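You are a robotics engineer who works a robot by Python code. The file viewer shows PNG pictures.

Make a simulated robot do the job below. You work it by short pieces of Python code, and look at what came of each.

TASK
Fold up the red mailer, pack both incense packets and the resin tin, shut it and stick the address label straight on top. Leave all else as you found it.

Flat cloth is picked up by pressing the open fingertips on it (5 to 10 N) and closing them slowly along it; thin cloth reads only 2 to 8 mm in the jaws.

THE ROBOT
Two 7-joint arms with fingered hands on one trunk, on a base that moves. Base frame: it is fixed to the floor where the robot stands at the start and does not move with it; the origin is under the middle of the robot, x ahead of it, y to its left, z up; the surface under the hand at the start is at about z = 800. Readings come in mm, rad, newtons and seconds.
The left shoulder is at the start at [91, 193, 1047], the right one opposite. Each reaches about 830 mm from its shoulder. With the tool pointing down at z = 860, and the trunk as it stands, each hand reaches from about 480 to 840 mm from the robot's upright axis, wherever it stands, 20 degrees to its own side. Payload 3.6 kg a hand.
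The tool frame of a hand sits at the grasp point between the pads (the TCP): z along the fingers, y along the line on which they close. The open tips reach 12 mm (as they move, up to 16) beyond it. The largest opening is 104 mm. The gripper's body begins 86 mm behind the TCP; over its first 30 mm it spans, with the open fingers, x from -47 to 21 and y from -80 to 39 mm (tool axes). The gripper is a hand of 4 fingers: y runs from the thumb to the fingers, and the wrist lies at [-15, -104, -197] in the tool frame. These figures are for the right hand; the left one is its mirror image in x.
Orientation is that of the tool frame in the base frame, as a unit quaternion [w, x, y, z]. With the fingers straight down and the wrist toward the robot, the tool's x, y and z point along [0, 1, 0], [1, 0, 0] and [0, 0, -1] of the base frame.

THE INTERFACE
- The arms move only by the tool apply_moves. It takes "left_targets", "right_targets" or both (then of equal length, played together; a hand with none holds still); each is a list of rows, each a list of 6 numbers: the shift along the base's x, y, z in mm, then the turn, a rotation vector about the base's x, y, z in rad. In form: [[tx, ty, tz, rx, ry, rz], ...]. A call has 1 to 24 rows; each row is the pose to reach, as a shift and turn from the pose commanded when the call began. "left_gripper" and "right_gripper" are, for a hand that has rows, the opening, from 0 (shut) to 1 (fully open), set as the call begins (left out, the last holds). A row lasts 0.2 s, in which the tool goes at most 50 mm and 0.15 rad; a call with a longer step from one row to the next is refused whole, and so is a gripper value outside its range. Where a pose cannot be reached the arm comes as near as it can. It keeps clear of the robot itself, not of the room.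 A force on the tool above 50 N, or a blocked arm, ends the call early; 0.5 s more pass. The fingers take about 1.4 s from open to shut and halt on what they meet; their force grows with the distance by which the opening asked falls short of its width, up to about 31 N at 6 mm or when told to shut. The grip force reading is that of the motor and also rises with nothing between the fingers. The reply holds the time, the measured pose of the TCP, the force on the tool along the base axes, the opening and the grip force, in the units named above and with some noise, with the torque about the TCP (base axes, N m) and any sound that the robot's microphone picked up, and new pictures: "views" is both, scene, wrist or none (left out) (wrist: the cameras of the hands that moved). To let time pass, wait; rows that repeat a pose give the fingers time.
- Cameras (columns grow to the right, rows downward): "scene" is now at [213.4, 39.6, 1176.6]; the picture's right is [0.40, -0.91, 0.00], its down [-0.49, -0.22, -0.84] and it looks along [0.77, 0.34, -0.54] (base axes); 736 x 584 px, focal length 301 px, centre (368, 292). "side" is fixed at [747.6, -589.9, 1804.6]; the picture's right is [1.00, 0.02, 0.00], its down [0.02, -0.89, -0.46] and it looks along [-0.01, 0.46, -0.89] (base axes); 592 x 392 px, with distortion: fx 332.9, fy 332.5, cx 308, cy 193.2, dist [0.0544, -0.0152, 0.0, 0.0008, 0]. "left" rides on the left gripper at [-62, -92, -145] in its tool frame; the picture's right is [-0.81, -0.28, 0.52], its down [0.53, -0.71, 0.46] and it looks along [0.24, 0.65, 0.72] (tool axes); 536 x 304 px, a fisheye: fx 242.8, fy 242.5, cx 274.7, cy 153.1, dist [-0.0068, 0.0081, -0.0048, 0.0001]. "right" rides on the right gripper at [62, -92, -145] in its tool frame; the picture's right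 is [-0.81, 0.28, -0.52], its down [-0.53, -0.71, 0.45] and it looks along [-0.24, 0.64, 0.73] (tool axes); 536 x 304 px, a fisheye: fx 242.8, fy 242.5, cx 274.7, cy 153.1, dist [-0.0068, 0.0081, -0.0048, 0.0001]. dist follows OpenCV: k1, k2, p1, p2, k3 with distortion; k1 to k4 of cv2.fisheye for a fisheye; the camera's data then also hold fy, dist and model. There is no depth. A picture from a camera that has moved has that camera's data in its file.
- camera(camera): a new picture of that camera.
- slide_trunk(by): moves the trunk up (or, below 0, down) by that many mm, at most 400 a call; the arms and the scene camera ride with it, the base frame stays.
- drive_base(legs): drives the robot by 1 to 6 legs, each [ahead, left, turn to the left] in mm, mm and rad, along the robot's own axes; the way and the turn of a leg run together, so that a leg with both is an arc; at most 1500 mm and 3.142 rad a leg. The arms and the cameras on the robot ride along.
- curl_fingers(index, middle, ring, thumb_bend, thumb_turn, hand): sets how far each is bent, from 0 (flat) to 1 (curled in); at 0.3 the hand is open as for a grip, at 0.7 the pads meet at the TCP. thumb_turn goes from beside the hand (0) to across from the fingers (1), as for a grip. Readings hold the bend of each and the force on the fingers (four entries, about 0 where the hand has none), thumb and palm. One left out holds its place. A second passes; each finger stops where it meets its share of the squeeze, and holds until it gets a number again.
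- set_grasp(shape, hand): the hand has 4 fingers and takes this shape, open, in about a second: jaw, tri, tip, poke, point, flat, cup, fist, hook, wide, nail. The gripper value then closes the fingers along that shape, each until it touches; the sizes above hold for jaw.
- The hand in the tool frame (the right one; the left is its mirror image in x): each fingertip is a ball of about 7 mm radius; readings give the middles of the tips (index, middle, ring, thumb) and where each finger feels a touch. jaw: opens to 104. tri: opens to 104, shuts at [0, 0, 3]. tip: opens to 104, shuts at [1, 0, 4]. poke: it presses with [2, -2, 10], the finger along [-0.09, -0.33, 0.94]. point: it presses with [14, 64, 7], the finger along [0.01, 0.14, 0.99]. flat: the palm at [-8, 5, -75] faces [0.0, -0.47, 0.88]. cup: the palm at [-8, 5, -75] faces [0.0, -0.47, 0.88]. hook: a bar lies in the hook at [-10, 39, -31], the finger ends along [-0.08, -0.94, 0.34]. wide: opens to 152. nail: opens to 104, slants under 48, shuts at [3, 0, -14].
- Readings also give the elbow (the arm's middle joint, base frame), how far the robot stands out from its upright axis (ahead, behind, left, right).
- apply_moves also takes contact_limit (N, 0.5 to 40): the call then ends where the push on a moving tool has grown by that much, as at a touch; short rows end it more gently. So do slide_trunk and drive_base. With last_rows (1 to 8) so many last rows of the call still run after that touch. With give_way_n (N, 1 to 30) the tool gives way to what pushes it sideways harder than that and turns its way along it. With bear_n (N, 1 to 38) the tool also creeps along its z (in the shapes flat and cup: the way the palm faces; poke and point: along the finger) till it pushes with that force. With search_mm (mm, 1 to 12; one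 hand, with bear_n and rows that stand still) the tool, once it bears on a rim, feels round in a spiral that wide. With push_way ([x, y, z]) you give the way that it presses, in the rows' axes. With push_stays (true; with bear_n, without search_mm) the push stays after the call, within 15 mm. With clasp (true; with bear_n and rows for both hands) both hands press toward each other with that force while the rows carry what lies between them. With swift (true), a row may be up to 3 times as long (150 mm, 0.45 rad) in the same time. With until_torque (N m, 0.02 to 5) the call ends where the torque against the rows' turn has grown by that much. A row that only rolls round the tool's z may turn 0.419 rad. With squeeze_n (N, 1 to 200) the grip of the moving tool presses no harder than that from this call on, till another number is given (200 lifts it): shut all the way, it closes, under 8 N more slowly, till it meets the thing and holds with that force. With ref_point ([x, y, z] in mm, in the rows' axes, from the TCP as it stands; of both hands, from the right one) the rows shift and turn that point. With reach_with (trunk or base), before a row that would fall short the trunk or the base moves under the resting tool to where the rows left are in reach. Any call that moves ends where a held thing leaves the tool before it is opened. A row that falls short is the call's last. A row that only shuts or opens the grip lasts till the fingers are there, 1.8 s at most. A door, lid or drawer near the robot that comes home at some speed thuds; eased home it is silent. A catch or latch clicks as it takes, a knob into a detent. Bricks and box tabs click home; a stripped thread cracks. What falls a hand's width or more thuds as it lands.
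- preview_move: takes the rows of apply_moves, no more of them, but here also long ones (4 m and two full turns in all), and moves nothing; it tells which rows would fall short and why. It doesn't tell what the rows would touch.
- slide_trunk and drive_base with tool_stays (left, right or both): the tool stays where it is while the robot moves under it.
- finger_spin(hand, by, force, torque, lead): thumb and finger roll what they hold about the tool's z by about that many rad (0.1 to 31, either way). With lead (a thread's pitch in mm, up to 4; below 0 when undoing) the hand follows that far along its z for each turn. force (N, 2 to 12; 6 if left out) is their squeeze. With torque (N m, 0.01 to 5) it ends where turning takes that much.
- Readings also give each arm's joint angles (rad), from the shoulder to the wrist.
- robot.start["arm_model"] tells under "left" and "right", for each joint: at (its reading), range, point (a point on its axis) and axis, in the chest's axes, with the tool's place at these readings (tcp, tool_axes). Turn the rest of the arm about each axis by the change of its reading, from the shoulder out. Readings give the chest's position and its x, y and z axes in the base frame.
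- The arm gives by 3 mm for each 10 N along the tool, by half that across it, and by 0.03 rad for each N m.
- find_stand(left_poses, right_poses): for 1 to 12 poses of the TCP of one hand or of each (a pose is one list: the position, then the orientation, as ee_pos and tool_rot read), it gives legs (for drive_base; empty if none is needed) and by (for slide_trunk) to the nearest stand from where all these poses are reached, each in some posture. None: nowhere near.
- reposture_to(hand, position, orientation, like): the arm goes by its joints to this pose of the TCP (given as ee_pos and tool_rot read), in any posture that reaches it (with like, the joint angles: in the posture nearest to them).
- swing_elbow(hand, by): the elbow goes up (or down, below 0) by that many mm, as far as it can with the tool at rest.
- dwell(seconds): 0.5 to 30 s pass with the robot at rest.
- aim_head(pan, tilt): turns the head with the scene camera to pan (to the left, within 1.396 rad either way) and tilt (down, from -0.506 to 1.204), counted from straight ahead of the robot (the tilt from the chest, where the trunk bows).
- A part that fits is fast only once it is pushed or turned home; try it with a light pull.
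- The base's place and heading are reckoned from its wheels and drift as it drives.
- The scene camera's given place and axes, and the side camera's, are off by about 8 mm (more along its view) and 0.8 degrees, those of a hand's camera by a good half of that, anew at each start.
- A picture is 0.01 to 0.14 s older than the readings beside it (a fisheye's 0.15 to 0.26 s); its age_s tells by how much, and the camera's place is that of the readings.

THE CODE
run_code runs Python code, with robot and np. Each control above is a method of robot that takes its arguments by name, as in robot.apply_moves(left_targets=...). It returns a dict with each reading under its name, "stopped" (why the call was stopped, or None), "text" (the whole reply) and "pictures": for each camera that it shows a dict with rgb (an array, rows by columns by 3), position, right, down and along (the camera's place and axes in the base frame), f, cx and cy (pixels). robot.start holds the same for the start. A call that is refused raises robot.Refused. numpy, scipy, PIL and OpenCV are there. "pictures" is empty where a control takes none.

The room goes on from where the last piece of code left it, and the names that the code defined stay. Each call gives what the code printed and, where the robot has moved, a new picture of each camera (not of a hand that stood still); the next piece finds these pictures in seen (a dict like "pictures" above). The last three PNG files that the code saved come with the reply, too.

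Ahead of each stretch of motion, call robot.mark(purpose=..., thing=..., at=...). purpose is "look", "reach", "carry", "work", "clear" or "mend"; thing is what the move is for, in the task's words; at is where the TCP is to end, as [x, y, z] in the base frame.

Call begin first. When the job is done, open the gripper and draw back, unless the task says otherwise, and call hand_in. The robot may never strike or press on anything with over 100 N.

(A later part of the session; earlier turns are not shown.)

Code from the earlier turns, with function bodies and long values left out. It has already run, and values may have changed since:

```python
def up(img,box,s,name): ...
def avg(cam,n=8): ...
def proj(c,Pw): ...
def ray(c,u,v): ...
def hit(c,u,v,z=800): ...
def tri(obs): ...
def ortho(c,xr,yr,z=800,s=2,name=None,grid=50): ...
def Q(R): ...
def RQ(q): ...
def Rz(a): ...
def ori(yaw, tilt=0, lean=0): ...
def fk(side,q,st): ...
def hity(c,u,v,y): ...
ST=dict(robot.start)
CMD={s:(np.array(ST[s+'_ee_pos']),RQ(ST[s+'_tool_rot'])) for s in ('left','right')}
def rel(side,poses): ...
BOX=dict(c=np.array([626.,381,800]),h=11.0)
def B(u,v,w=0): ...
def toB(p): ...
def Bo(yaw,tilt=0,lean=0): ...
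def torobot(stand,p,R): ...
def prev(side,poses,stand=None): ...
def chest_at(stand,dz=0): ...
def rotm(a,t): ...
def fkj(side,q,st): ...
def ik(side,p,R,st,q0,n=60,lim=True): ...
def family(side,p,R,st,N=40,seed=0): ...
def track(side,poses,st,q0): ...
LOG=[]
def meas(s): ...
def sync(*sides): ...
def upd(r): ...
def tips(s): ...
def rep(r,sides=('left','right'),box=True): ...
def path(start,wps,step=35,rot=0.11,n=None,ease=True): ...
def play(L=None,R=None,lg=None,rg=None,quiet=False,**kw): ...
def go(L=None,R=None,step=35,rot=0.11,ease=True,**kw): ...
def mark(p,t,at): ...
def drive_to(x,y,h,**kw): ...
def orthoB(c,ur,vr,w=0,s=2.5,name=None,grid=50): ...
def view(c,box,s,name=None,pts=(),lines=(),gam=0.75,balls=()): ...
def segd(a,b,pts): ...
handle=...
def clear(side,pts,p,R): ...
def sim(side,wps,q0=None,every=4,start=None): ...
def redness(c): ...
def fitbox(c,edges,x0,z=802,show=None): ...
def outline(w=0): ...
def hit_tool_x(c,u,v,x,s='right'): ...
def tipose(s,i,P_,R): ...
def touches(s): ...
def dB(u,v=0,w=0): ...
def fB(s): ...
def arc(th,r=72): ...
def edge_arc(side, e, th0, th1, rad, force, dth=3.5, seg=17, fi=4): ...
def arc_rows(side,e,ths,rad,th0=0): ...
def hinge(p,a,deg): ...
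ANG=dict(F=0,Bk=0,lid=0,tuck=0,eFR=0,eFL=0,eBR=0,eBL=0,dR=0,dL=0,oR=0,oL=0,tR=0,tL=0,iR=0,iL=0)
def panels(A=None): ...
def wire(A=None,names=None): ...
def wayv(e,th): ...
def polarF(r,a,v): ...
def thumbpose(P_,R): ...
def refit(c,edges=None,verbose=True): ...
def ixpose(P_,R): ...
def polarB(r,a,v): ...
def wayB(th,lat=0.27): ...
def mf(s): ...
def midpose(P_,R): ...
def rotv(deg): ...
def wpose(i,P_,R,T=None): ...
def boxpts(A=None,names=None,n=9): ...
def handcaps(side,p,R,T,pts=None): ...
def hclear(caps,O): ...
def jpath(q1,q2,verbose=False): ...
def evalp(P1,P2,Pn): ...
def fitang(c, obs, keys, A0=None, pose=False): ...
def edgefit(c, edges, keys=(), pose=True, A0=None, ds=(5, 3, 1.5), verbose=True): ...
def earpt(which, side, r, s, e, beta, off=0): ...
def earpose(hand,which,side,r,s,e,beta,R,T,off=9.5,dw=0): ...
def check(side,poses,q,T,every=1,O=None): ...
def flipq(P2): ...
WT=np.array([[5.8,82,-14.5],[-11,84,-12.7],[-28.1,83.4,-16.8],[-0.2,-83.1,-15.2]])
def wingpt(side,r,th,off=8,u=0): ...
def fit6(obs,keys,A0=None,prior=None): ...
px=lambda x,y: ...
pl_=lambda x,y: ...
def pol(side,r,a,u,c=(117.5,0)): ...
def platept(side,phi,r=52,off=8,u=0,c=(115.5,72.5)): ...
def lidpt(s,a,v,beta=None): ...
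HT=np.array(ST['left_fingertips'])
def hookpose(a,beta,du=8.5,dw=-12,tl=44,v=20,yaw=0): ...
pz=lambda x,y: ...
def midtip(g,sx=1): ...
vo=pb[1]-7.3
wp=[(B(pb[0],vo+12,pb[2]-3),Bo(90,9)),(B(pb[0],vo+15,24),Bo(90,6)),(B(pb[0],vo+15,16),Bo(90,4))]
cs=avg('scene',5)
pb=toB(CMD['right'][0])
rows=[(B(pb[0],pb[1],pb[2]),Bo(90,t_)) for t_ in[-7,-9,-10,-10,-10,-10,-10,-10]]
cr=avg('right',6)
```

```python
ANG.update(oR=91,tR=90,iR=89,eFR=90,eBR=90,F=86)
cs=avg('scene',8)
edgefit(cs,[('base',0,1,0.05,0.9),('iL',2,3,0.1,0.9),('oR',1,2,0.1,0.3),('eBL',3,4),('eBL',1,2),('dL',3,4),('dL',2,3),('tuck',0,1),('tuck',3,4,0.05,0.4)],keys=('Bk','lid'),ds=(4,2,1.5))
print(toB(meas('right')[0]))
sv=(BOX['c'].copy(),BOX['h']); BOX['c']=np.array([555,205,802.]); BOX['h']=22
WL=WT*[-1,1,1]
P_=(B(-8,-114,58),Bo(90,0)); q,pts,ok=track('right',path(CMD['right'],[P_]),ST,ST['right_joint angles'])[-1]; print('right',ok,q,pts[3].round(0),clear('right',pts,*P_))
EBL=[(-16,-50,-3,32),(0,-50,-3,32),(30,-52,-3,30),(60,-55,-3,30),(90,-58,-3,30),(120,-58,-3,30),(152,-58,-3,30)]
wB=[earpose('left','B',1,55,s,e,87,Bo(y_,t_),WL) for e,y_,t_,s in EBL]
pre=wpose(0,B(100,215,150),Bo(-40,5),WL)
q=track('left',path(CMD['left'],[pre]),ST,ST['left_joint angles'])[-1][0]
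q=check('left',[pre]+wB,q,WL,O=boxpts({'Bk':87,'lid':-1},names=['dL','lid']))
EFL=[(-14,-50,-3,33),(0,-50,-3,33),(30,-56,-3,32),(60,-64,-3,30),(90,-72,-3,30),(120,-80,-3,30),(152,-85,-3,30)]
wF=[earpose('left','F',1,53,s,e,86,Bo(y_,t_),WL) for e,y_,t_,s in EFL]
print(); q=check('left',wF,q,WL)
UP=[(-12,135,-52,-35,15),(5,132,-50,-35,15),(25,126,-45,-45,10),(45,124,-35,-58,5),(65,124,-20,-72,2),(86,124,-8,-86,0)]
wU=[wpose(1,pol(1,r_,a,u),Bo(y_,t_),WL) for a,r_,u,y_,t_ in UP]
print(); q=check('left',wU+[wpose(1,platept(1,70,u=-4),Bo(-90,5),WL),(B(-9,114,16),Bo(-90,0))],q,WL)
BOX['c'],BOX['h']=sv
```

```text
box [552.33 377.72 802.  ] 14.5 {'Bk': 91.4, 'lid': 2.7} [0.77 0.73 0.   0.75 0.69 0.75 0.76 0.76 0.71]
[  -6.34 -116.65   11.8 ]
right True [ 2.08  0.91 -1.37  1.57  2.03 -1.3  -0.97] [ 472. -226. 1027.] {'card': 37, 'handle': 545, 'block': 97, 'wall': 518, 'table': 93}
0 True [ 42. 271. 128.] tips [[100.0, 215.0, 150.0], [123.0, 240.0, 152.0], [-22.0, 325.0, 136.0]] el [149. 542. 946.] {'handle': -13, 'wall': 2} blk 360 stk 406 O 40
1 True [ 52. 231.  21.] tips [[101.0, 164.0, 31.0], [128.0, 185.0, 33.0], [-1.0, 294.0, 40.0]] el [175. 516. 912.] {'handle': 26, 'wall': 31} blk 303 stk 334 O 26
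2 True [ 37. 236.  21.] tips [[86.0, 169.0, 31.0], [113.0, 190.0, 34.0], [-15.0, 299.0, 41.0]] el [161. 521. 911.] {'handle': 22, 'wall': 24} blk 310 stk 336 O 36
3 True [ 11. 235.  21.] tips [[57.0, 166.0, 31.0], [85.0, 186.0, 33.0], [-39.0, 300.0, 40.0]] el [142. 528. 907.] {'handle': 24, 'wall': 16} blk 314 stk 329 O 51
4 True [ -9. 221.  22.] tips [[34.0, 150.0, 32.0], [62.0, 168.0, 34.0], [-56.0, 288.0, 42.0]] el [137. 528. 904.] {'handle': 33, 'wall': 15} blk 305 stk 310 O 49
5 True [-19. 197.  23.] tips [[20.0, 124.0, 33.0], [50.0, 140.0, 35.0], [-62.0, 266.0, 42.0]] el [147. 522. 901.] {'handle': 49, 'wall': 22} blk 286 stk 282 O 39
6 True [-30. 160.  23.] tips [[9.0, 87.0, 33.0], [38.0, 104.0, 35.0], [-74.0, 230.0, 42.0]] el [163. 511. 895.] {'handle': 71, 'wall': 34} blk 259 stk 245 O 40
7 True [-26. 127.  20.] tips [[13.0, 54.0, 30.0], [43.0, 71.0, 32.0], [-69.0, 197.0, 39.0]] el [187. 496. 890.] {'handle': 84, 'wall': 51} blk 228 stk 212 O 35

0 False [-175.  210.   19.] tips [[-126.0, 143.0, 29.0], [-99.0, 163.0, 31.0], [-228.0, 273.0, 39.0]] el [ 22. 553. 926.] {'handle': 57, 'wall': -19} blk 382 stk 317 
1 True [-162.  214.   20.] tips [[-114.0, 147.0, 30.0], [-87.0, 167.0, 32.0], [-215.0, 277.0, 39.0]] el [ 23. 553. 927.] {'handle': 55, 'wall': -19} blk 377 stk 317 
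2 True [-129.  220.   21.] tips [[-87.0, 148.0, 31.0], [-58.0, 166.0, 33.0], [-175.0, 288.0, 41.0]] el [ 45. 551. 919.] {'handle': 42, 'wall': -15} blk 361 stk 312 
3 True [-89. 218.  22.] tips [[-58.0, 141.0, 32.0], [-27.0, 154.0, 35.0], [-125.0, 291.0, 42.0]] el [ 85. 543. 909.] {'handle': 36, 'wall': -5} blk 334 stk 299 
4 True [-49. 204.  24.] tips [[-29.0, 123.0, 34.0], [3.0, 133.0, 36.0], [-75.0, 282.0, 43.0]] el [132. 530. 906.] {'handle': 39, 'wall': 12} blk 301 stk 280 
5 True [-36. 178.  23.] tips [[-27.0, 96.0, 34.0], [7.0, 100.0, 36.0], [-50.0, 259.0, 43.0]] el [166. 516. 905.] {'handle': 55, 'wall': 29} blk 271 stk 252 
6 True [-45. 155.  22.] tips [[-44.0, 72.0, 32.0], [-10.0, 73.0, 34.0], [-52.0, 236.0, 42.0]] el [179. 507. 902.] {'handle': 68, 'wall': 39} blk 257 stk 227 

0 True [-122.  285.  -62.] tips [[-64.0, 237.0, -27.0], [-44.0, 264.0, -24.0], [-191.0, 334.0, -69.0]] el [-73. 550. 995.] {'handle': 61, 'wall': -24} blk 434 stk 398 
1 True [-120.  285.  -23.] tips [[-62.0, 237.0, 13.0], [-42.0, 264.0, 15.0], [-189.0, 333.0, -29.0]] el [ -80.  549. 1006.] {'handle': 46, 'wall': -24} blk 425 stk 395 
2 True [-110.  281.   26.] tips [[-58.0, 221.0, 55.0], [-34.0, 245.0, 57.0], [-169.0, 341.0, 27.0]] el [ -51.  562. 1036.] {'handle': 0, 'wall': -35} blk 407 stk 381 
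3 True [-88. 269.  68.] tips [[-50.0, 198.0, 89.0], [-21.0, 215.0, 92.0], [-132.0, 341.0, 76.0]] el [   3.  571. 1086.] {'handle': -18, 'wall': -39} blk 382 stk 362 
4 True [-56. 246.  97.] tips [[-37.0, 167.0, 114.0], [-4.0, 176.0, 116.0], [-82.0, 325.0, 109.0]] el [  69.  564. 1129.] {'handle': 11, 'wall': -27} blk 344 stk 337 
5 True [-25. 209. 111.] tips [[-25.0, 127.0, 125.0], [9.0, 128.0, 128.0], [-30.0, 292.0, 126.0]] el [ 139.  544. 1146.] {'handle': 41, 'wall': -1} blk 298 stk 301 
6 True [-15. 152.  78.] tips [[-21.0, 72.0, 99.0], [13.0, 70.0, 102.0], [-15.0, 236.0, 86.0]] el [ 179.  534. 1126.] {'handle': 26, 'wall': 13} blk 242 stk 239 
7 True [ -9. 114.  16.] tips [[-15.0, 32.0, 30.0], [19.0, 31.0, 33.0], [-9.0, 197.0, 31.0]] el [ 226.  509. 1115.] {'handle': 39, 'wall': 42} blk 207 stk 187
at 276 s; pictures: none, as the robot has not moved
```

```python
def leftplan():
    wB=[earpose('left','B',1,55,s,e,87,Bo(y_,t_),WL) for e,y_,t_,s in EBL]
    pre=wpose(0,B(100,212,110),Bo(-45,2),WL)
    wF=[earpose('left','F',1,53,s,e,86,Bo(y_,t_),WL) for e,y_,t_,s in EFL]
    wU=[wpose(1,pol(1,r_,a,u),Bo(y_,t_),WL) for a,r_,u,y_,t_ in UP]
    return [pre]+wB[::2]+wF[::2]+wU+[wpose(1,platept(1,70,u=-4),Bo(-90,5),WL),(B(-9,114,16),Bo(-90,0))]
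def evalstand(stand,c,h):
    sv=(BOX['c'].copy(),BOX['h']); BOX['c']=np.array([*c,802.]); BOX['h']=h
    st=chest_at(stand,dz=-1); out={}
    P_=(B(-8,-114,58),Bo(90,0)); q,pts,ok=ik('right',*P_,st,ST['right_joint angles']); out['Rok']=ok; out['card']=clear('right',pts,*P_)['card']; out['Rel']=pts[3].round(0)
    PL=leftplan(); T=track('left',PL,st,ST['left_joint angles']); cl_=[clear('left',t[1],*p_) for t,p_ in zip(T,PL)]
    out['Lok']=all(t[2] for t in T); out['q4']=round(max(t[0][3] for t in T),2); out['q4min']=round(min(t[0][3] for t in T),2); out['handle']=min(c_['handle'] for c_ in cl_); out['wall']=min(c_['wall'] for c_ in cl_); out['elz']=(round(min(t[1][3][2] for t in T)),round(max(t[1][3][2] for t in T)))
    BOX['c'],BOX['h']=sv; return out
for stand in [(-20,-20,20),(-40,-40,20),(-60,-40,25),(-20,-60,25),(-40,-20,10),(-60,0,15),(-80,-20,18)]:
    for c,h in [((555,205),22),((535,205),16)]:
        print(stand,c,h,evalstand(stand,c,h))
```

```text
(-20, -20, 20) (555, 205) 22 {'Rok': True, 'card': 56, 'Rel': array([ 441., -201., 1031.]), 'Lok': True, 'q4': np.float64(2.24), 'q4min': np.float64(1.13), 'handle': 8, 'wall': 33, 'elz': (924, 1028)}
(-20, -20, 20) (535, 205) 16 {'Rok': True, 'card': 54, 'Rel': array([ 435., -238., 1029.]), 'Lok': True, 'q4': np.float64(2.15), 'q4min': np.float64(1.01), 'handle': -7, 'wall': 18, 'elz': (929, 992)}
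(-40, -40, 20) (555, 205) 22 {'Rok': True, 'card': 65, 'Rel': array([ 423., -181., 1035.]), 'Lok': True, 'q4': np.float64(2.13), 'q4min': np.float64(0.89), 'handle': 16, 'wall': 43, 'elz': (932, 997)}
(-40, -40, 20) (535, 205) 16 {'Rok': True, 'card': 61, 'Rel': array([ 421., -227., 1030.]), 'Lok': True, 'q4': np.float64(2.04), 'q4min': np.float64(0.73), 'handle': 2, 'wall': 26, 'elz': (936, 1011)}
(-60, -40, 25) (555, 205) 22 {'Rok': True, 'card': 69, 'Rel': array([ 415., -172., 1035.]), 'Lok': True, 'q4': np.float64(2.01), 'q4min': np.float64(0.45), 'handle': 19, 'wall': 46, 'elz': (909, 1028)}
(-60, -40, 25) (535, 205) 16 {'Rok': True, 'card': 64, 'Rel': array([ 412., -220., 1031.]), 'Lok': False, 'q4': np.float64(1.92), 'q4min': np.float64(0.27), 'handle': 5, 'wall': 29, 'elz': (907, 1076)}
(-20, -60, 25) (555, 205) 22 {'Rok': True, 'card': 50, 'Rel': array([ 455., -213., 1031.]), 'Lok': True, 'q4': np.float64(2.08), 'q4min': np.float64(0.79), 'handle': 24, 'wall': 51, 'elz': (934, 1006)}
(-20, -60, 25) (535, 205) 16 {'Rok': True, 'card': 48, 'Rel': array([ 451., -249., 1030.]), 'Lok': True, 'q4': np.float64(1.99), 'q4min': np.float64(0.58), 'handle': 9, 'wall': 35, 'elz': (920, 1026)}
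(-40, -20, 10) (555, 205) 22 {'Rok': True, 'card': 88, 'Rel': array([ 388., -131., 1044.]), 'Lok': True, 'q4': np.float64(2.27), 'q4min': np.float64(1.2), 'handle': 4, 'wall': 31, 'elz': (924, 1151)}
(-40, -20, 10) (535, 205) 16 {'Rok': True, 'card': 73, 'Rel': array([ 394., -203., 1033.]), 'Lok': True, 'q4': np.float64(2.18), 'q4min': np.float64(1.09), 'handle': -8, 'wall': 15, 'elz': (928, 1153)}
(-60, 0, 15) (555, 205) 22 {'Rok': True, 'card': 88, 'Rel': array([ 387., -129., 1041.]), 'Lok': True, 'q4': np.float64(2.22), 'q4min': np.float64(1.06), 'handle': 2, 'wall': 9, 'elz': (926, 1035)}
(-60, 0, 15) (535, 205) 16 {'Rok': True, 'card': 77, 'Rel': array([ 387., -196., 1032.]), 'Lok': True, 'q4': np.float64(2.14), 'q4min': np.float64(0.93), 'handle': -13, 'wall': 10, 'elz': (931, 1005)}
(-80, -20, 18) (555, 205) 22 {'Rok': False, 'card': 111, 'Rel': array([ 361.,  -76., 1054.]), 'Lok': True, 'q4': np.float64(2.07), 'q4min': np.float64(0.71), 'handle': 11, 'wall': 38, 'elz': (935, 1011)}
(-80, -20, 18) (535, 205) 16 {'Rok': True, 'card': 82, 'Rel': array([ 377., -184., 1034.]), 'Lok': True, 'q4': np.float64(1.99), 'q4min': np.float64(0.45), 'handle': -3, 'wall': 20, 'elz': (925, 1028)}
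at 276 s; pictures: none, as the robot has not moved
```

```python
print(handle.min(0),handle.max(0))
EBL=[(-16,-46,-3,32),(0,-46,-3,32),(30,-48,-3,30),(60,-52,-3,30),(90,-56,-3,30),(120,-58,-3,30),(152,-58,-3,30)]
EFL=[(-14,-42,-3,33),(0,-42,-3,33),(30,-48,-3,32),(60,-58,-3,30),(90,-68,-3,30),(120,-78,-3,30),(152,-85,-3,30)]
UP=[(-12,135,-52,-25,18),(5,132,-50,-25,18),(25,126,-46,-28,18),(45,124,-40,-38,14),(65,124,-25,-60,4),(86,124,-8,-84,0)]
sv=(BOX['c'].copy(),BOX['h']); BOX['c']=np.array([555,200,802.]); BOX['h']=23
stand=(-30,-50,22); st=chest_at(stand,dz=-1); PL=leftplan(); T=track('left',PL,st,ST['left_joint angles'])
for t,p_ in zip(T,PL): c_=clear('left',t[1],*p_); print(t[2],t[0],'el',t[1][3].round(0),'wr',t[1][5].round(0),c_['handle'],c_['wall'],c_['table'])
BOX['c'],BOX['h']=sv
print(evalstand(stand,(555,200),23))
```

```text
[ 170.    594.21 1015.  ] [ 320.  655. 1045.]
True [ 1.87  0.69 -0.68  1.02  1.37 -1.43 -0.62] el [141. 424. 989.] wr [ 393.  526. 1088.] 29 56 126
True [ 1.79  0.6  -0.75  1.04  1.29 -1.35 -0.57] el [157. 405. 960.] wr [ 429.  478. 1025.] 70 96 58
True [ 1.68  0.73 -0.72  1.29  1.33 -1.38 -0.49] el [117. 424. 946.] wr [ 391.  469. 1025.] 66 91 59
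True [ 1.65  0.73 -0.73  1.42  1.37 -1.41 -0.5 ] el [113. 423. 939.] wr [ 389.  435. 1027.] 87 112 61
True [ 1.66  0.62 -0.78  1.48  1.3  -1.4  -0.38] el [141. 404. 931.] wr [ 413.  373. 1024.] 135 139 57
True [ 1.26  1.19 -0.59  2.23  1.3  -1.24  0.15] el [-35. 460. 956.] wr [ 227.  357. 1023.] 115 69 999
True [ 1.37  1.08 -0.62  2.    1.38 -1.3  -0.11] el [ -1. 456. 944.] wr [ 270.  395. 1026.] 90 76 999
True [ 1.62  0.79 -0.71  1.48  1.5  -1.47 -0.68] el [ 96. 431. 939.] wr [ 371.  443. 1028.] 78 103 73
True [ 1.71  0.63 -0.78  1.32  1.54 -1.58 -0.93] el [145. 406. 943.] wr [ 422.  415. 1026.] 109 135 60
True [ 0.6   1.31 -0.35  2.06  0.87 -0.45  0.35] el [-107.  447.  956.] wr [174. 422. 891.] 132 76 999
True [ 0.63  1.39 -0.31  2.12  0.95 -0.49  0.38] el [-107.  455.  983.] wr [176. 422. 931.] 113 68 999
True [ 0.79  1.4  -0.33  2.14  1.13 -0.59  0.27] el [-99. 459. 991.] wr [187. 420. 973.] 99 65 999
True [ 1.12  1.28 -0.42  2.04  1.46 -0.88 -0.09] el [-64. 462. 972.] wr [ 219.  436. 1023.] 71 65 999
True [ 1.59  0.96 -0.57  1.64  1.62 -1.45 -0.53] el [ 47. 454. 959.] wr [ 308.  471. 1085.] 45 72 143
True [ 1.9   0.65 -0.72  1.12  1.63 -1.74 -1.01] el [153. 417. 994.] wr [ 410.  480. 1110.] 63 89 146
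True [ 1.86  0.53 -0.73  1.03  1.65 -1.68 -1.12] el [179. 393. 977.] wr [ 448.  451. 1067.] 93 119 108
True [ 1.8   0.45 -0.81  1.02  1.54 -1.57 -1.12] el [194. 371. 955.] wr [ 475.  403. 1015.] 137 159 51
{'Rok': True, 'card': 55, 'Rel': array([ 438., -198., 1033.]), 'Lok': True, 'q4': np.float64(2.23), 'q4min': np.float64(1.02), 'handle': 29, 'wall': 56, 'elz': (931, 994)}
at 276 s; pictures: none, as the robot has not moved
```

```python
sync('left','right'); pb=toB(CMD['right'][0]); tl_=toB(tips('left')[1]); RL=CMD['left'][1]
wl=[wpose(1,B(tl_[0]+18,tl_[1],tl_[2]+10),RL,HT),wpose(1,B(tl_[0]+18,tl_[1]+3,tl_[2]+36),RL,HT),(np.array([560,410,1085.]),ori(8,36,0)),(np.array([495,420,1070.]),ori(0,22,0))]
wr=[(B(pb[0],pb[1]+0.5,pb[2]+12),Bo(90,-7)),(B(-6,-114.5,45),Bo(90,-2)),(B(-6,-114.5,68),Bo(90,0))]
sim('left',wl,every=4)
mark('reach','right wall of the red mailer',B(-6,-114.5,58))
r=go(L=wl,R=wr,rg=30/152,step=25)
cs=avg('scene',4); view(cs,(120,40,620,400),2.4,'a.png',lines=wire({'Bk':86,'lid':-1}))
```

```text
0 True [ 1.65  0.45 -0.58  1.94  0.23 -1.31  0.64] el [239. 472. 916.] {'card': 549, 'handle': 86, 'block': 345, 'wall': 79, 'table': 163}
4 True [ 1.77  0.62 -0.38  2.03  0.82 -1.59  0.46] el [211. 516. 963.] {'card': 611, 'handle': 22, 'block': 444, 'wall': 34, 'table': 281}
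6 True [ 1.78  0.66 -0.34  2.02  1.   -1.69  0.4 ] el [199. 525. 969.] {'card': 624, 'handle': 10, 'block': 460, 'wall': 23, 'table': 278}
  >> left joints allow a turn about the tool's z of: [3.142, -2.618]
  >> right joints allow a turn about the tool's z of: [3.316, -1.047]
 left: t=277.8 p=[ 497.8  418.8 1068.7] box=[-42.5  53.4 266.7] err=[ 2.8 -1.2 -1.3] 0.009 F=[-0.1, -0.3, -0.4] gap=40.2 g=0.1 ff=[0.1, 0.0, 0.0, 0.0, 0.1, 0.1]
     q=[1.765, 0.668, -0.34, 2.023, 0.99, -1.669, 0.408] elbow=[198.4, 524.1, 967.9]
 right: t=277.8 p=[576.9 260.4 857.1] box=[  -5.6 -119.7   55.1] err=[  1.7  -5.  -12.9] 0.023 F=[0.4, -0.4, -0.3] gap=30.0 g=0.0 ff=[0.0, 0.1, 0.0, 0.0, 0.0, 0.1]
     q=[2.117, 0.487, -1.417, 1.372, 1.841, -1.157, -0.623] elbow=[500.6, -95.3, 1028.9]
at 278 s; pictures: scene, right, left, side, a.png
```

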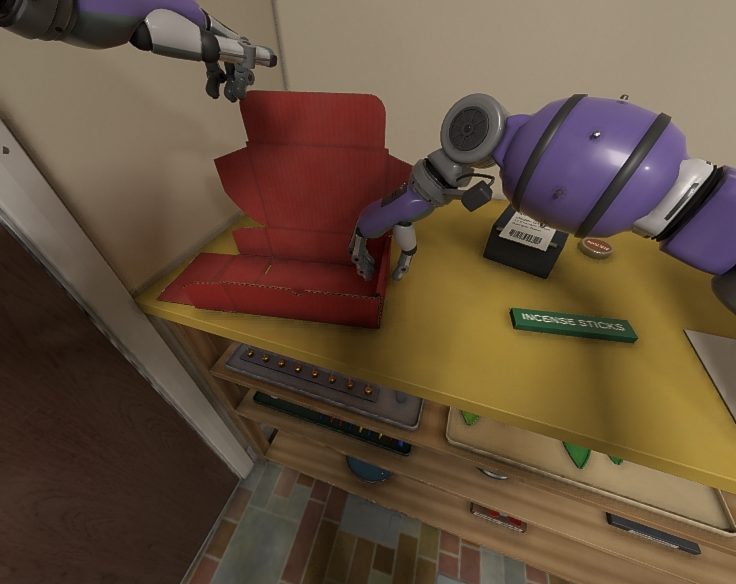

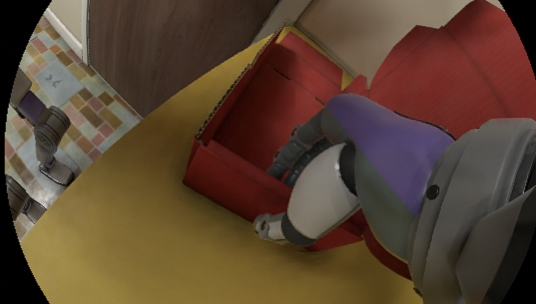

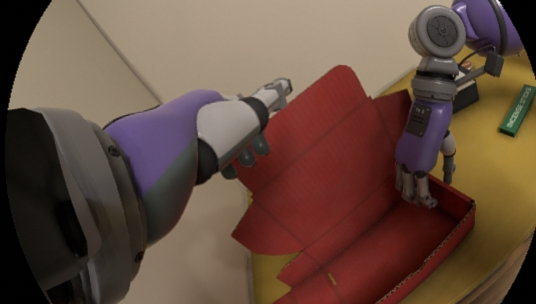

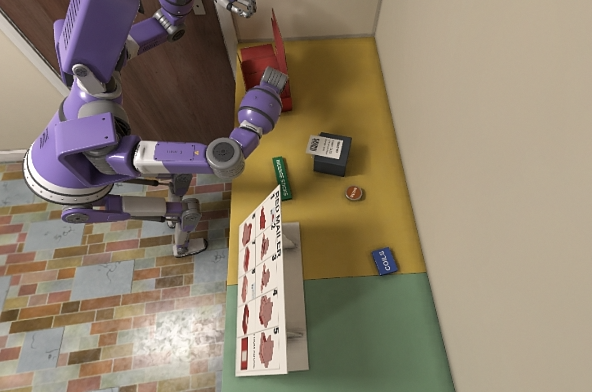

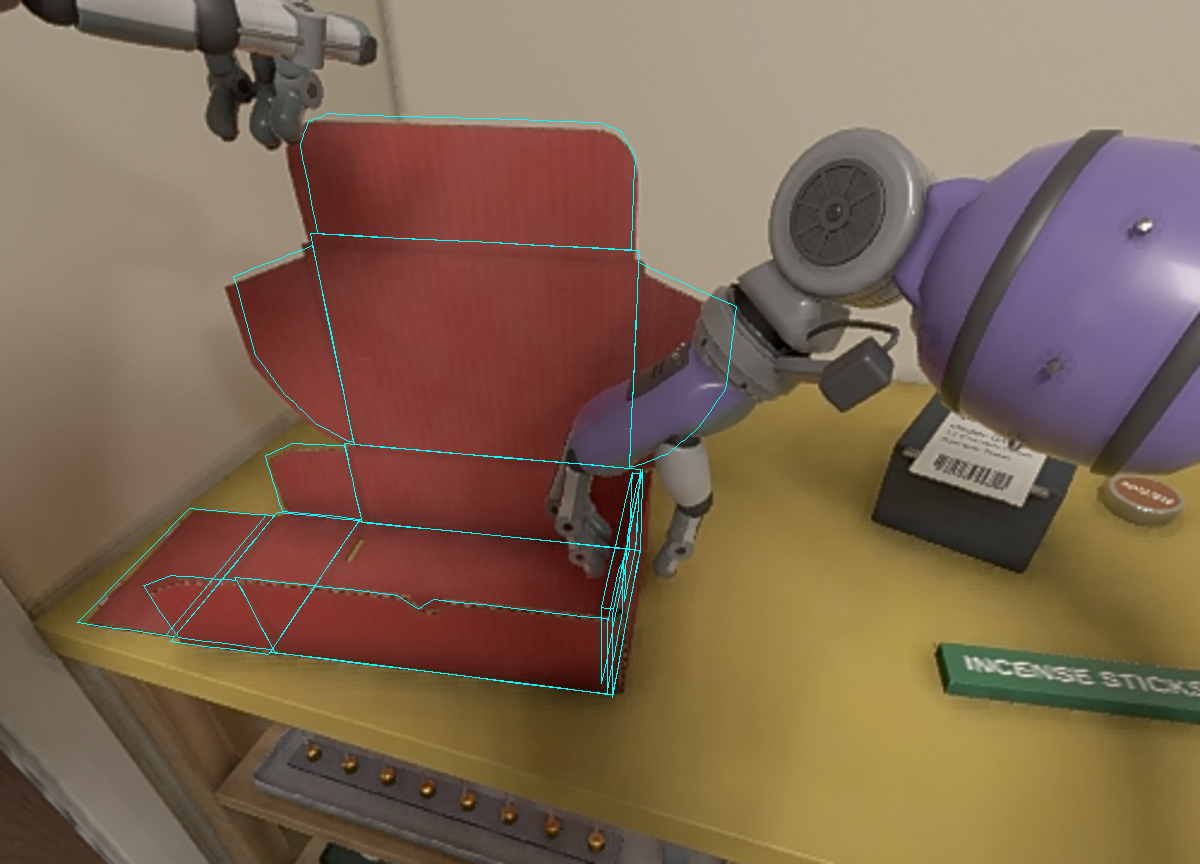

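```python
sync('right','left')
ANG.update(Bk=89,lid=0)
edgefit(cs,[('base',0,1,0.05,0.9),('iL',2,3,0.1,0.9),('iL',1,2),('iL',0,1),('eBL',3,4),('eBL',1,2),('dL',3,4),('dL',2,3),('dL',5,6),('tuck',0,1),('tuck',3,4,0.05,0.8)],keys=('Bk','lid'),ds=(5,2,1.5))
pb=toB(CMD['right'][0]); print(pb)
mark('carry','the red mailer',np.array([555,200,802])+Rz(23)@[pb[0],-114.5,pb[2]])
r=play(R=[(B(pb[0],-114.5,pb[2]+1),Bo(90,0))],rg=0.0,squeeze_n=22)
Rrel=Rz(-BOX['h'])@CMD['right'][1]; prel=toB(CMD['right'][0])
tg=(np.array([555,200,802.5])+Rz(23)@prel,Rz(23.5)@Rrel)
mid=(0.5*(CMD['right'][0]+tg[0])+[3,0,0.3],Rz(17)@Rrel)
r=go(R=[mid,tg],step=18)
BOX['c']=np.array([555,200,802.]); BOX['h']=23
cs=avg('scene',4); view(cs,(150,60,650,420),2.4,'a.png',lines=wire())
```

```text
box [553.63 372.82 802.  ] 14.58 {'Bk': 91.8, 'lid': -0.2} [0.76 0.71 0.7  0.58 0.67 0.59 0.73 0.67 0.73 0.73 0.73]
[  -5.78 -114.65   55.1 ]
  >> right joints allow a turn about the tool's z of: [3.491, -1.047]
 right: t=278.5 p=[577.3 260.3 857.2] box=[  -5.4 -114.9   55.2] err=[ 0.4 -0.2 -0.9] 0.008 F=[-0.3, 0.0, -0.1] gap=15.9 g=0.0 ff=[0.1, 0.0, 0.0, 0.0, 0.0, 0.0]
     q=[2.103, 0.508, -1.407, 1.396, 1.838, -1.129, -0.623] elbow=[501.0, -104.1, 1027.4]
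  >> right joints allow a turn about the tool's z of: [3.665, -2.094]
 right: t=281.2 p=[594.2  90.5 857.4] box=[ -31.8 -283.4   55.4] err=[-0.2 -1.8 -1.2] 0.012 F=[-0.3, -0.5, -0.2] gap=2.6 g=21.9 ff=[13.7, 4.7, 2.2, 0.0, 20.8, 0.1]
     q=[2.033, 0.913, -1.321, 1.553, 2.014, -1.321, -1.004] elbow=[473.9, -227.9, 1021.7]
     right_touch [[8.2, 3.6, 5.1], [-9.6, 1.9, 2.8], [-27.1, 0.6, -1.0], [0.5, -6.9, 1.6]]
at 281 s; pictures: scene, right, side, a.png
```

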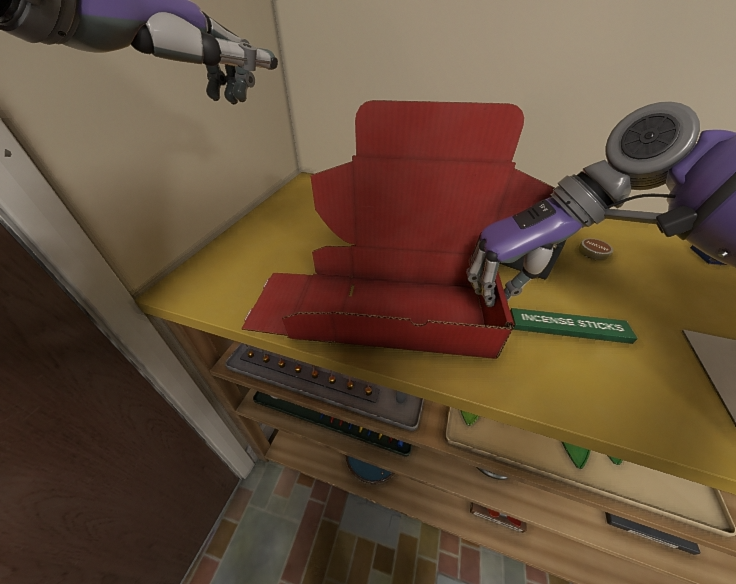

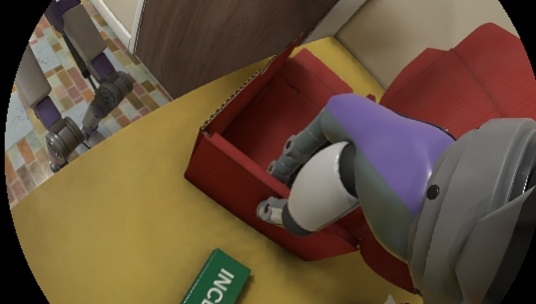

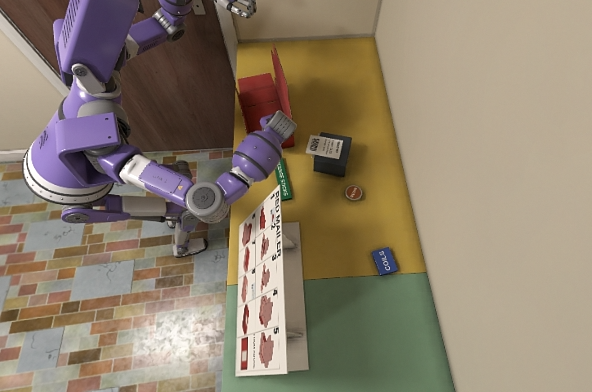

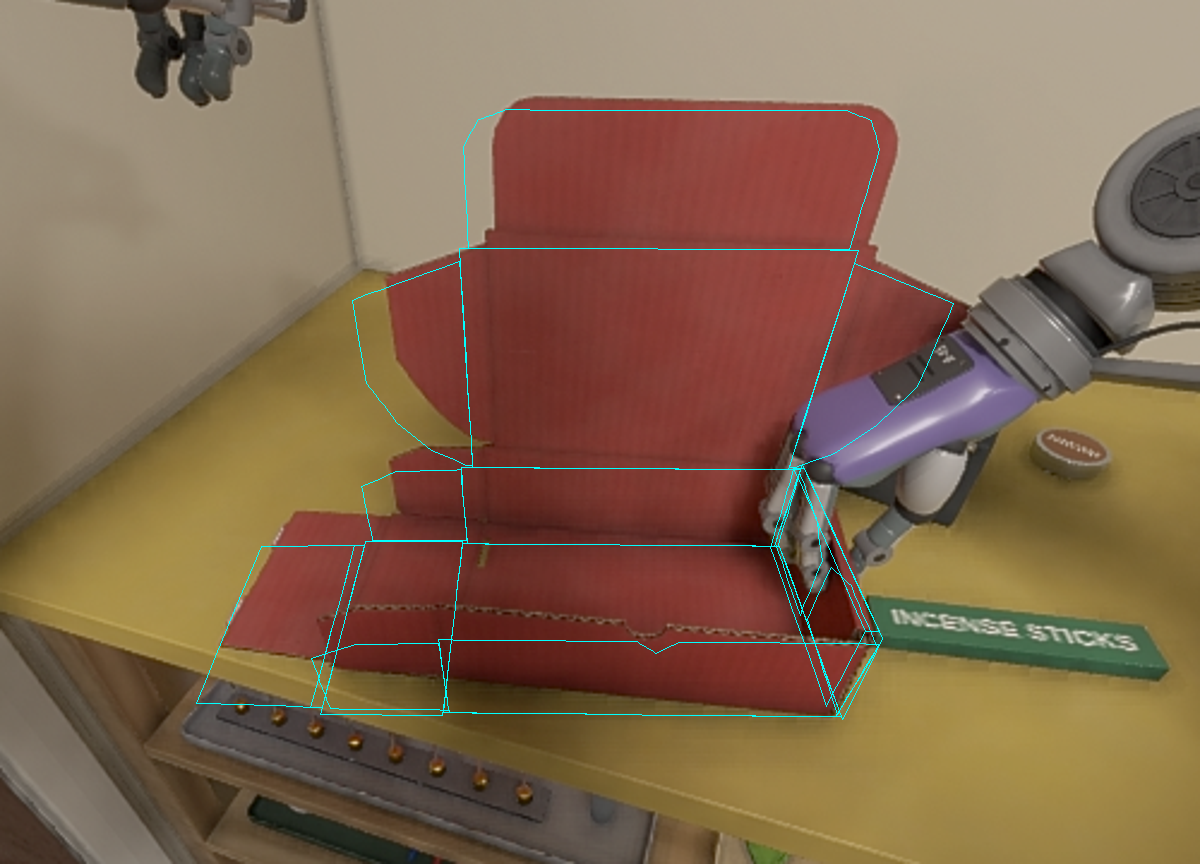

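```python
x,y,hd=ST['robot x, y, heading']; d=Rz(-np.degrees(hd))@[-30-x,-50-y,0]; print(d)
pR0=meas('right')[0]
mark('reach','back left ear of the red mailer',np.array([430,320,1068.]))
r=upd(robot.drive_base(legs=[[float(d[0]),float(d[1]),0]],tool_stays='right')); rep(r); print(ST['robot x, y, heading'],meas('right')[0]-pR0); sync('left','right')
r=upd(robot.set_grasp(shape='wide',hand='left')); print(ST['left_fingertips'])
cs=avg('scene',6)
BOX['h']=14.5; BOX['c'][:2]=(meas('right')[0]-Rz(14.5)@[-5.5,-114.5,0])[:2]
ELL=[('base',0,1,0.05,0.9),('iL',2,3,0.1,0.9),('iL',1,2),('iL',0,1),('eBL',3,4),('dL',3,4),('dL',2,3),('dL',5,6),('tuck',0,1),('tuck',3,4,0.3,0.9)]
edgefit(cs,ELL,keys=('Bk',),ds=(6,3,1.5))
view(cs,(120,60,620,420),2.4,'a.png',lines=wire()); print(toB(meas('right')[0]))
```

```text
[-99.24 -68.62   0.  ]
 left: t=284.4 p=[ 431.7  315.3 1068.4] box=[-68.4 154.3 266.4] err=[ -66.1 -103.5   -0.3] 0.000 F=[0.2, -0.4, 0.7] gap=40.2 g=0.0 ff=[0.1, 0.0, 0.1, 0.0, 0.0, 0.0]
     q=[1.765, 0.668, -0.34, 2.025, 0.988, -1.669, 0.408] elbow=[132.7, 423.0, 964.7]
 right: t=284.4 p=[592.1  88.2 857.3] box=[  -9.5 -117.4   55.3] err=[-2.3 -4.1 -1.3] 0.010 F=[0.2, -0.8, -0.3] gap=3.3 g=21.5 ff=[13.0, 5.0, 3.2, 0.0, 21.4, 0.0]
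     q=[2.105, 0.473, -1.34, 0.946, 1.988, -1.401, -1.157] elbow=[436.6, -195.1, 1027.8]
     right_touch [[6.4, 3.0, 3.7], [-10.7, 1.8, 3.8], [-27.0, 1.2, -0.1], [-0.1, -7.0, 2.5]]
[-33.2, -51.8, 0.377] [-2.1 -2.3 -0.1]
[[-6.0, 82.1, -13.6], [10.7, 81.8, -12.6], [26.5, 80.2, -14.6], [-4.6, -77.1, -9.4]]
box [563.52 197.68 802.  ] 19.22 {'Bk': 90.7} [0.74 0.71 0.63 0.5  0.69 0.69 0.65 0.59 0.64 0.74]
[  -9.15 -112.75   55.1 ]
at 285 s; pictures: scene, right, left, side, a.png
```

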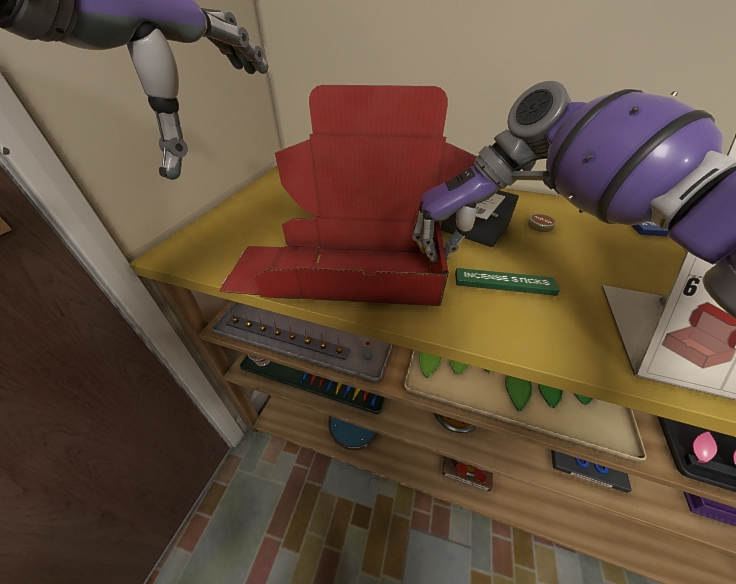

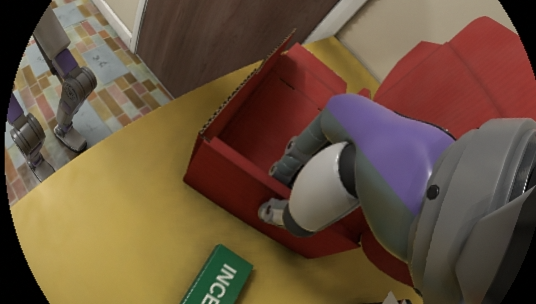

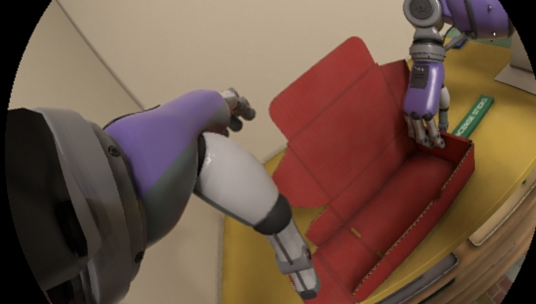

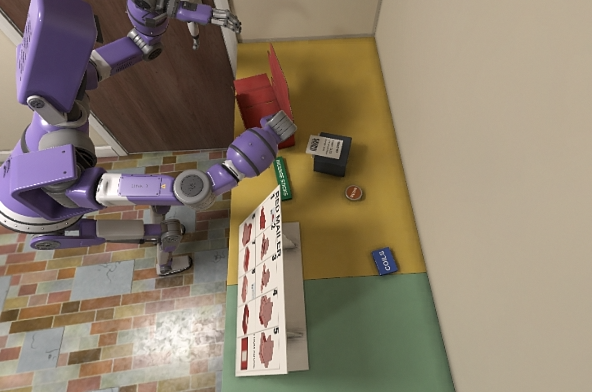

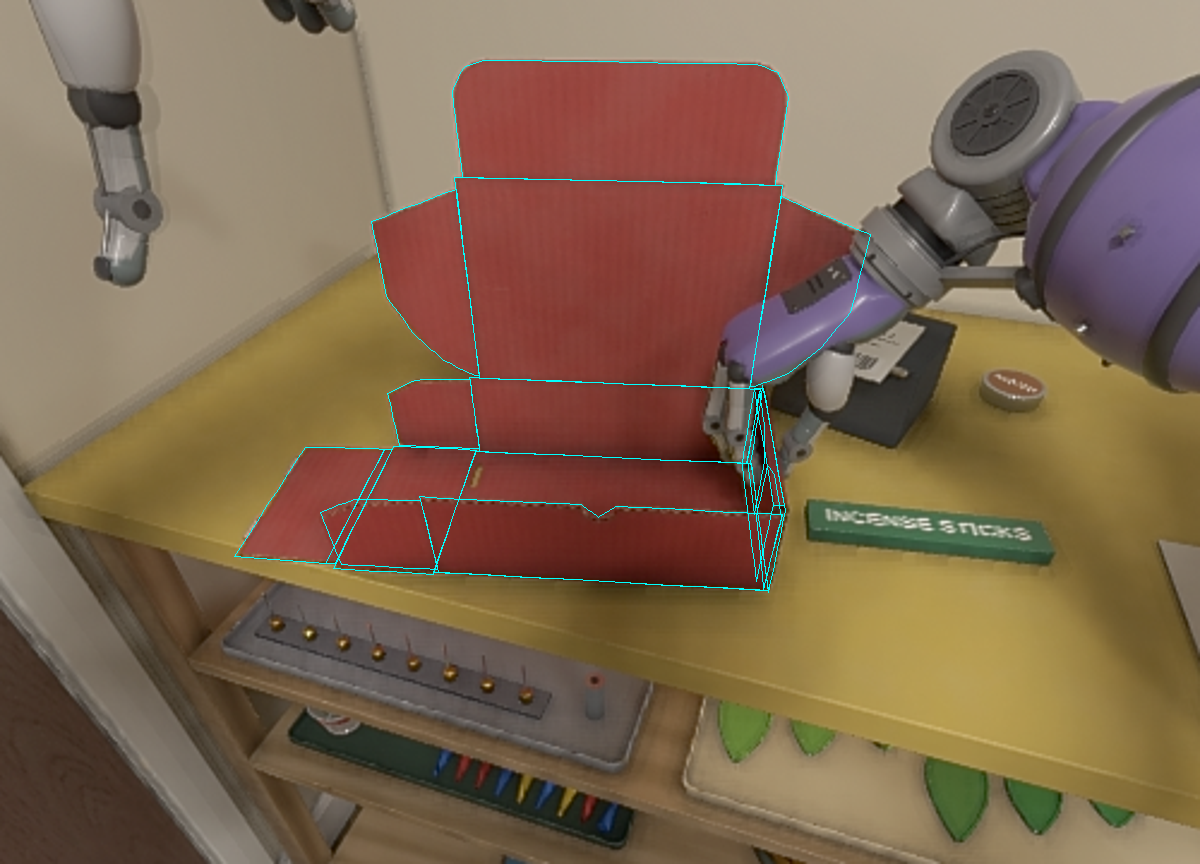

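```python
pa=lambda x,y:(120+x/2.4-0.5,60+y/2.4-0.5)
for p_ in [(28,487),(130,514),(400,581),(700,655),(1000,729)]: print(hit(cs,*pa(*p_),800).round(1))
print(B(-70,266,0),B(-72,197,0),B(-75,117,0))
view(cs,(120,240,320,340),6,'a.png',gam=0.6)
```

```text
[407.8 643.2 800. ]
[416.  538.3 800. ]
[438.5 302.2 800. ]
[459.3  88.2 800. ]
[476.4 -88.4 800. ]
[409.86 425.81 802.  ] [430.68 360.   802.  ] [454.18 283.47 802.  ]
at 285 s; pictures: a.png
```

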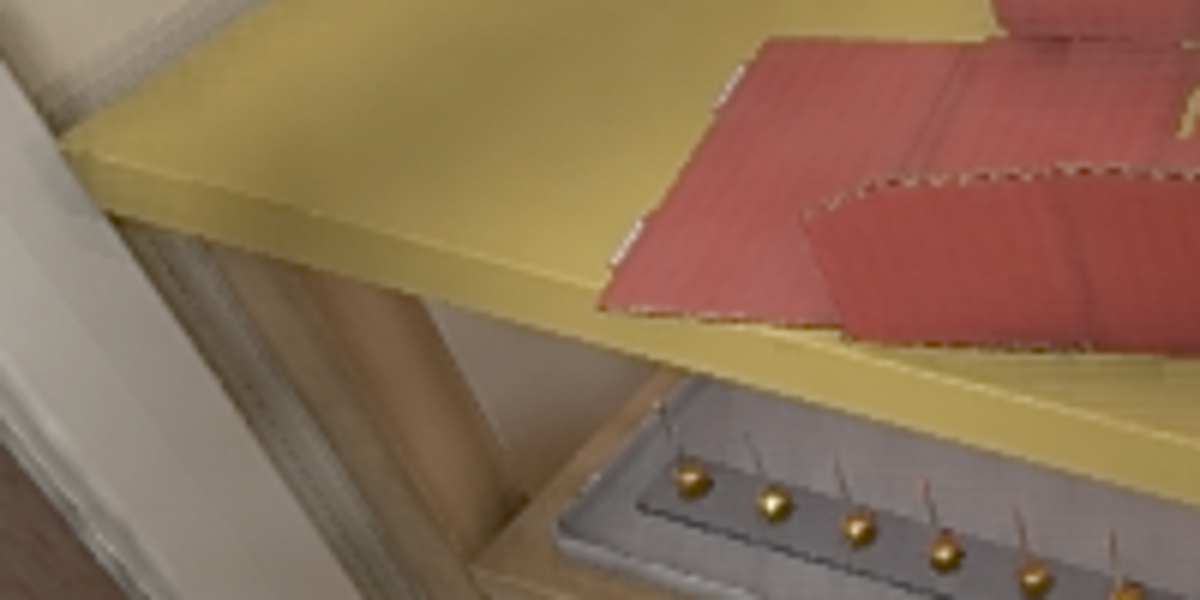

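```python
WL=np.array([[-5.8,82,-14.5],[11,84,-12.7],[28.1,83.4,-16.8],[0.2,-83.1,-15.2]])
ANG.update(F=86.5)
piv=meas('right')[0].copy(); c0=BOX['c'].copy(); h0=BOX['h']
st0=earpose('left','B',1,55,32,-15,90,Bo(-44,-3),WL)
app=[wpose(0,B(25,222,200),Bo(-30,12),WL),wpose(0,B(88,212,105),Bo(-42,2),WL),wpose(0,B(100,192,50),Bo(-44,-3),WL),st0]
pp=path(CMD['left'],app); q=check('left',pp,ST['left_joint angles'],WL,every=2,O=boxpts(names=['dL','lid','tuck','eBL']))
BOX['h']=23.4; BOX['c']=np.r_[(piv+Rz(23.4-h0)@(c0-piv))[:2],802]
sw=earpose('left','B',1,55,32,1,90,Bo(-46,-3),WL); print(BOX['c'],B(-70,266,0))
cN=BOX['c'].copy(); BOX['c']=c0; BOX['h']=h0
```

```text
0 True [-78. 175. 255.] tips [[-14.0, 144.0, 298.0], [-1.0, 176.0, 300.0], [-156.0, 204.0, 239.0]] el [119. 427. 963.] {'handle': 107, 'wall': 114} blk 377 stk 402 O 93
2 True [-62. 218. 225.] tips [[3.0, 183.0, 263.0], [17.0, 213.0, 266.0], [-138.0, 253.0, 214.0]] el [ 99. 434. 955.] {'handle': 96, 'wall': 106} blk 381 stk 410 O 90
4 True [-43. 259. 181.] tips [[21.0, 217.0, 214.0], [38.0, 246.0, 217.0], [-117.0, 299.0, 177.0]] el [ 90. 436. 949.] {'handle': 58, 'wall': 82} blk 382 stk 414 O 66
6 True [ -4. 275. 128.] tips [[57.0, 223.0, 152.0], [78.0, 249.0, 155.0], [-72.0, 325.0, 133.0]] el [122. 424. 958.] {'handle': 39, 'wall': 66} blk 359 stk 397 O 47
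8 True [ 37. 268.  74.] tips [[93.0, 208.0, 89.0], [117.0, 232.0, 91.0], [-24.0, 324.0, 88.0]] el [172. 397. 980.] {'handle': 48, 'wall': 71} blk 329 stk 371 O 36
10 True [ 45. 246.  32.] tips [[101.0, 184.0, 42.0], [125.0, 207.0, 44.0], [-14.0, 303.0, 52.0]] el [190. 379. 974.] {'handle': 71, 'wall': 94} blk 305 stk 343 O 10
11 True [ 43. 226.  22.] tips [[98.0, 164.0, 32.0], [123.0, 187.0, 34.0], [-16.0, 283.0, 41.0]] el [188. 376. 960.] {'handle': 86, 'wall': 110} blk 287 stk 323 O 4
[555.62 195.31 802.  ] [385.73 411.64 802.  ]
at 285 s; pictures: none, as the robot has not moved
```

```python
mark('reach','back left ear of the red mailer',sw[0])
r=go(L=app,step=32)
if not r['stopped']:
    r=go(L=[sw],step=7)
    sync('right'); R0_=CMD['right']
    mark('work','hold the red mailer down',R0_[0])
    r=play(R=[R0_]*3,rg=0.0,squeeze_n=28,bear_n=18,push_way=[0,0,-1],push_stays=True)
BOX['c']=cN.copy(); BOX['h']=23.4
cs=avg('scene',6)
ELR=[('base',0,1,0.05,0.9),('iL',0,1),('dL',5,6),('dL',4,5),('tuck',0,1),('tuck',6,7),('tuck',3,4,0.1,0.9),('dR',5,6,0.5,0.95)]
edgefit(cs,ELR,keys=('Bk',),ds=(6,3,1.5))
view(cs,(120,60,620,420),2.4,'a.png',lines=wire()); print(toB(meas('right')[0]),B(-70,266,0),[toB(t).round(0) for t in tips('left')])
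```

```text
>> left joints allow a turn about the tool's z of: [0.175, -2.269]
 left: t=288.6 p=[527.9 426.8 823.3] box=[ 41.8 228.1  21.3] err=[-1.8  1.9 -0.6] 0.005 F=[0.7, 0.3, 0.3] gap=151.3 g=0.0 ff=[0.1, 0.0, 0.1, 0.0, 0.0, 0.1]
     q=[1.791, 0.449, -0.541, 0.869, 1.096, -1.431, -0.703] elbow=[185.7, 377.3, 955.8]
  >> left joints allow a turn about the tool's z of: [0.524, -2.618]
 left: t=290.3 p=[490.8 422.2 823.1] box=[  5.2 235.9  21.1] err=[-0.3  1.4 -0.7] 0.007 F=[1.1, 0.2, 1.0] gap=151.8 g=0.1 ff=[0.7, 0.1, 0.1, 0.1, 0.0, 0.0]
     q=[1.649, 0.564, -0.499, 1.171, 1.108, -1.48, -0.543] elbow=[145.8, 396.0, 928.9]
     left_touch [[-14.6, 68.4, -38.2], None, None, None]
  >> right joints allow a turn about the tool's z of: [3.491, -0.349]
 right: t=291.2 p=[593.3  89.5 854.5] box=[  -7.5 -112.    52.5] err=[0. 0. 0.] 0.000 F=[0.6, -2.3, 17.6] gap=2.8 g=27.8 ff=[16.2, 6.0, 5.0, 0.0, 29.7, 0.0]
     q=[2.094, 0.475, -1.333, 0.949, 1.983, -1.393, -1.162] elbow=[432.4, -199.0, 1025.5]
     right_mean force [0.34, -0.99, 10.38]
     right_still pressing with 18
     right_touch [[5.5, 2.3, 4.1], [-12.1, 2.3, 2.9], [-26.8, 1.9, -0.7], [-1.1, -6.3, 2.4]]
box [557.23 195.94 802.  ] 21.44 {'Bk': 90.8} [0.74 0.42 0.57 0.72 0.62 0.62 0.73 0.54]
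[  -5.34 -112.26   52.5 ] [394.84 417.95 802.  ] [array([ 76., 172.,  31.]), array([ 89., 184.,  29.]), array([ 99., 195.,  33.]), array([-41., 291.,  40.])]
at 291 s; pictures: scene, left, side, a.png
```

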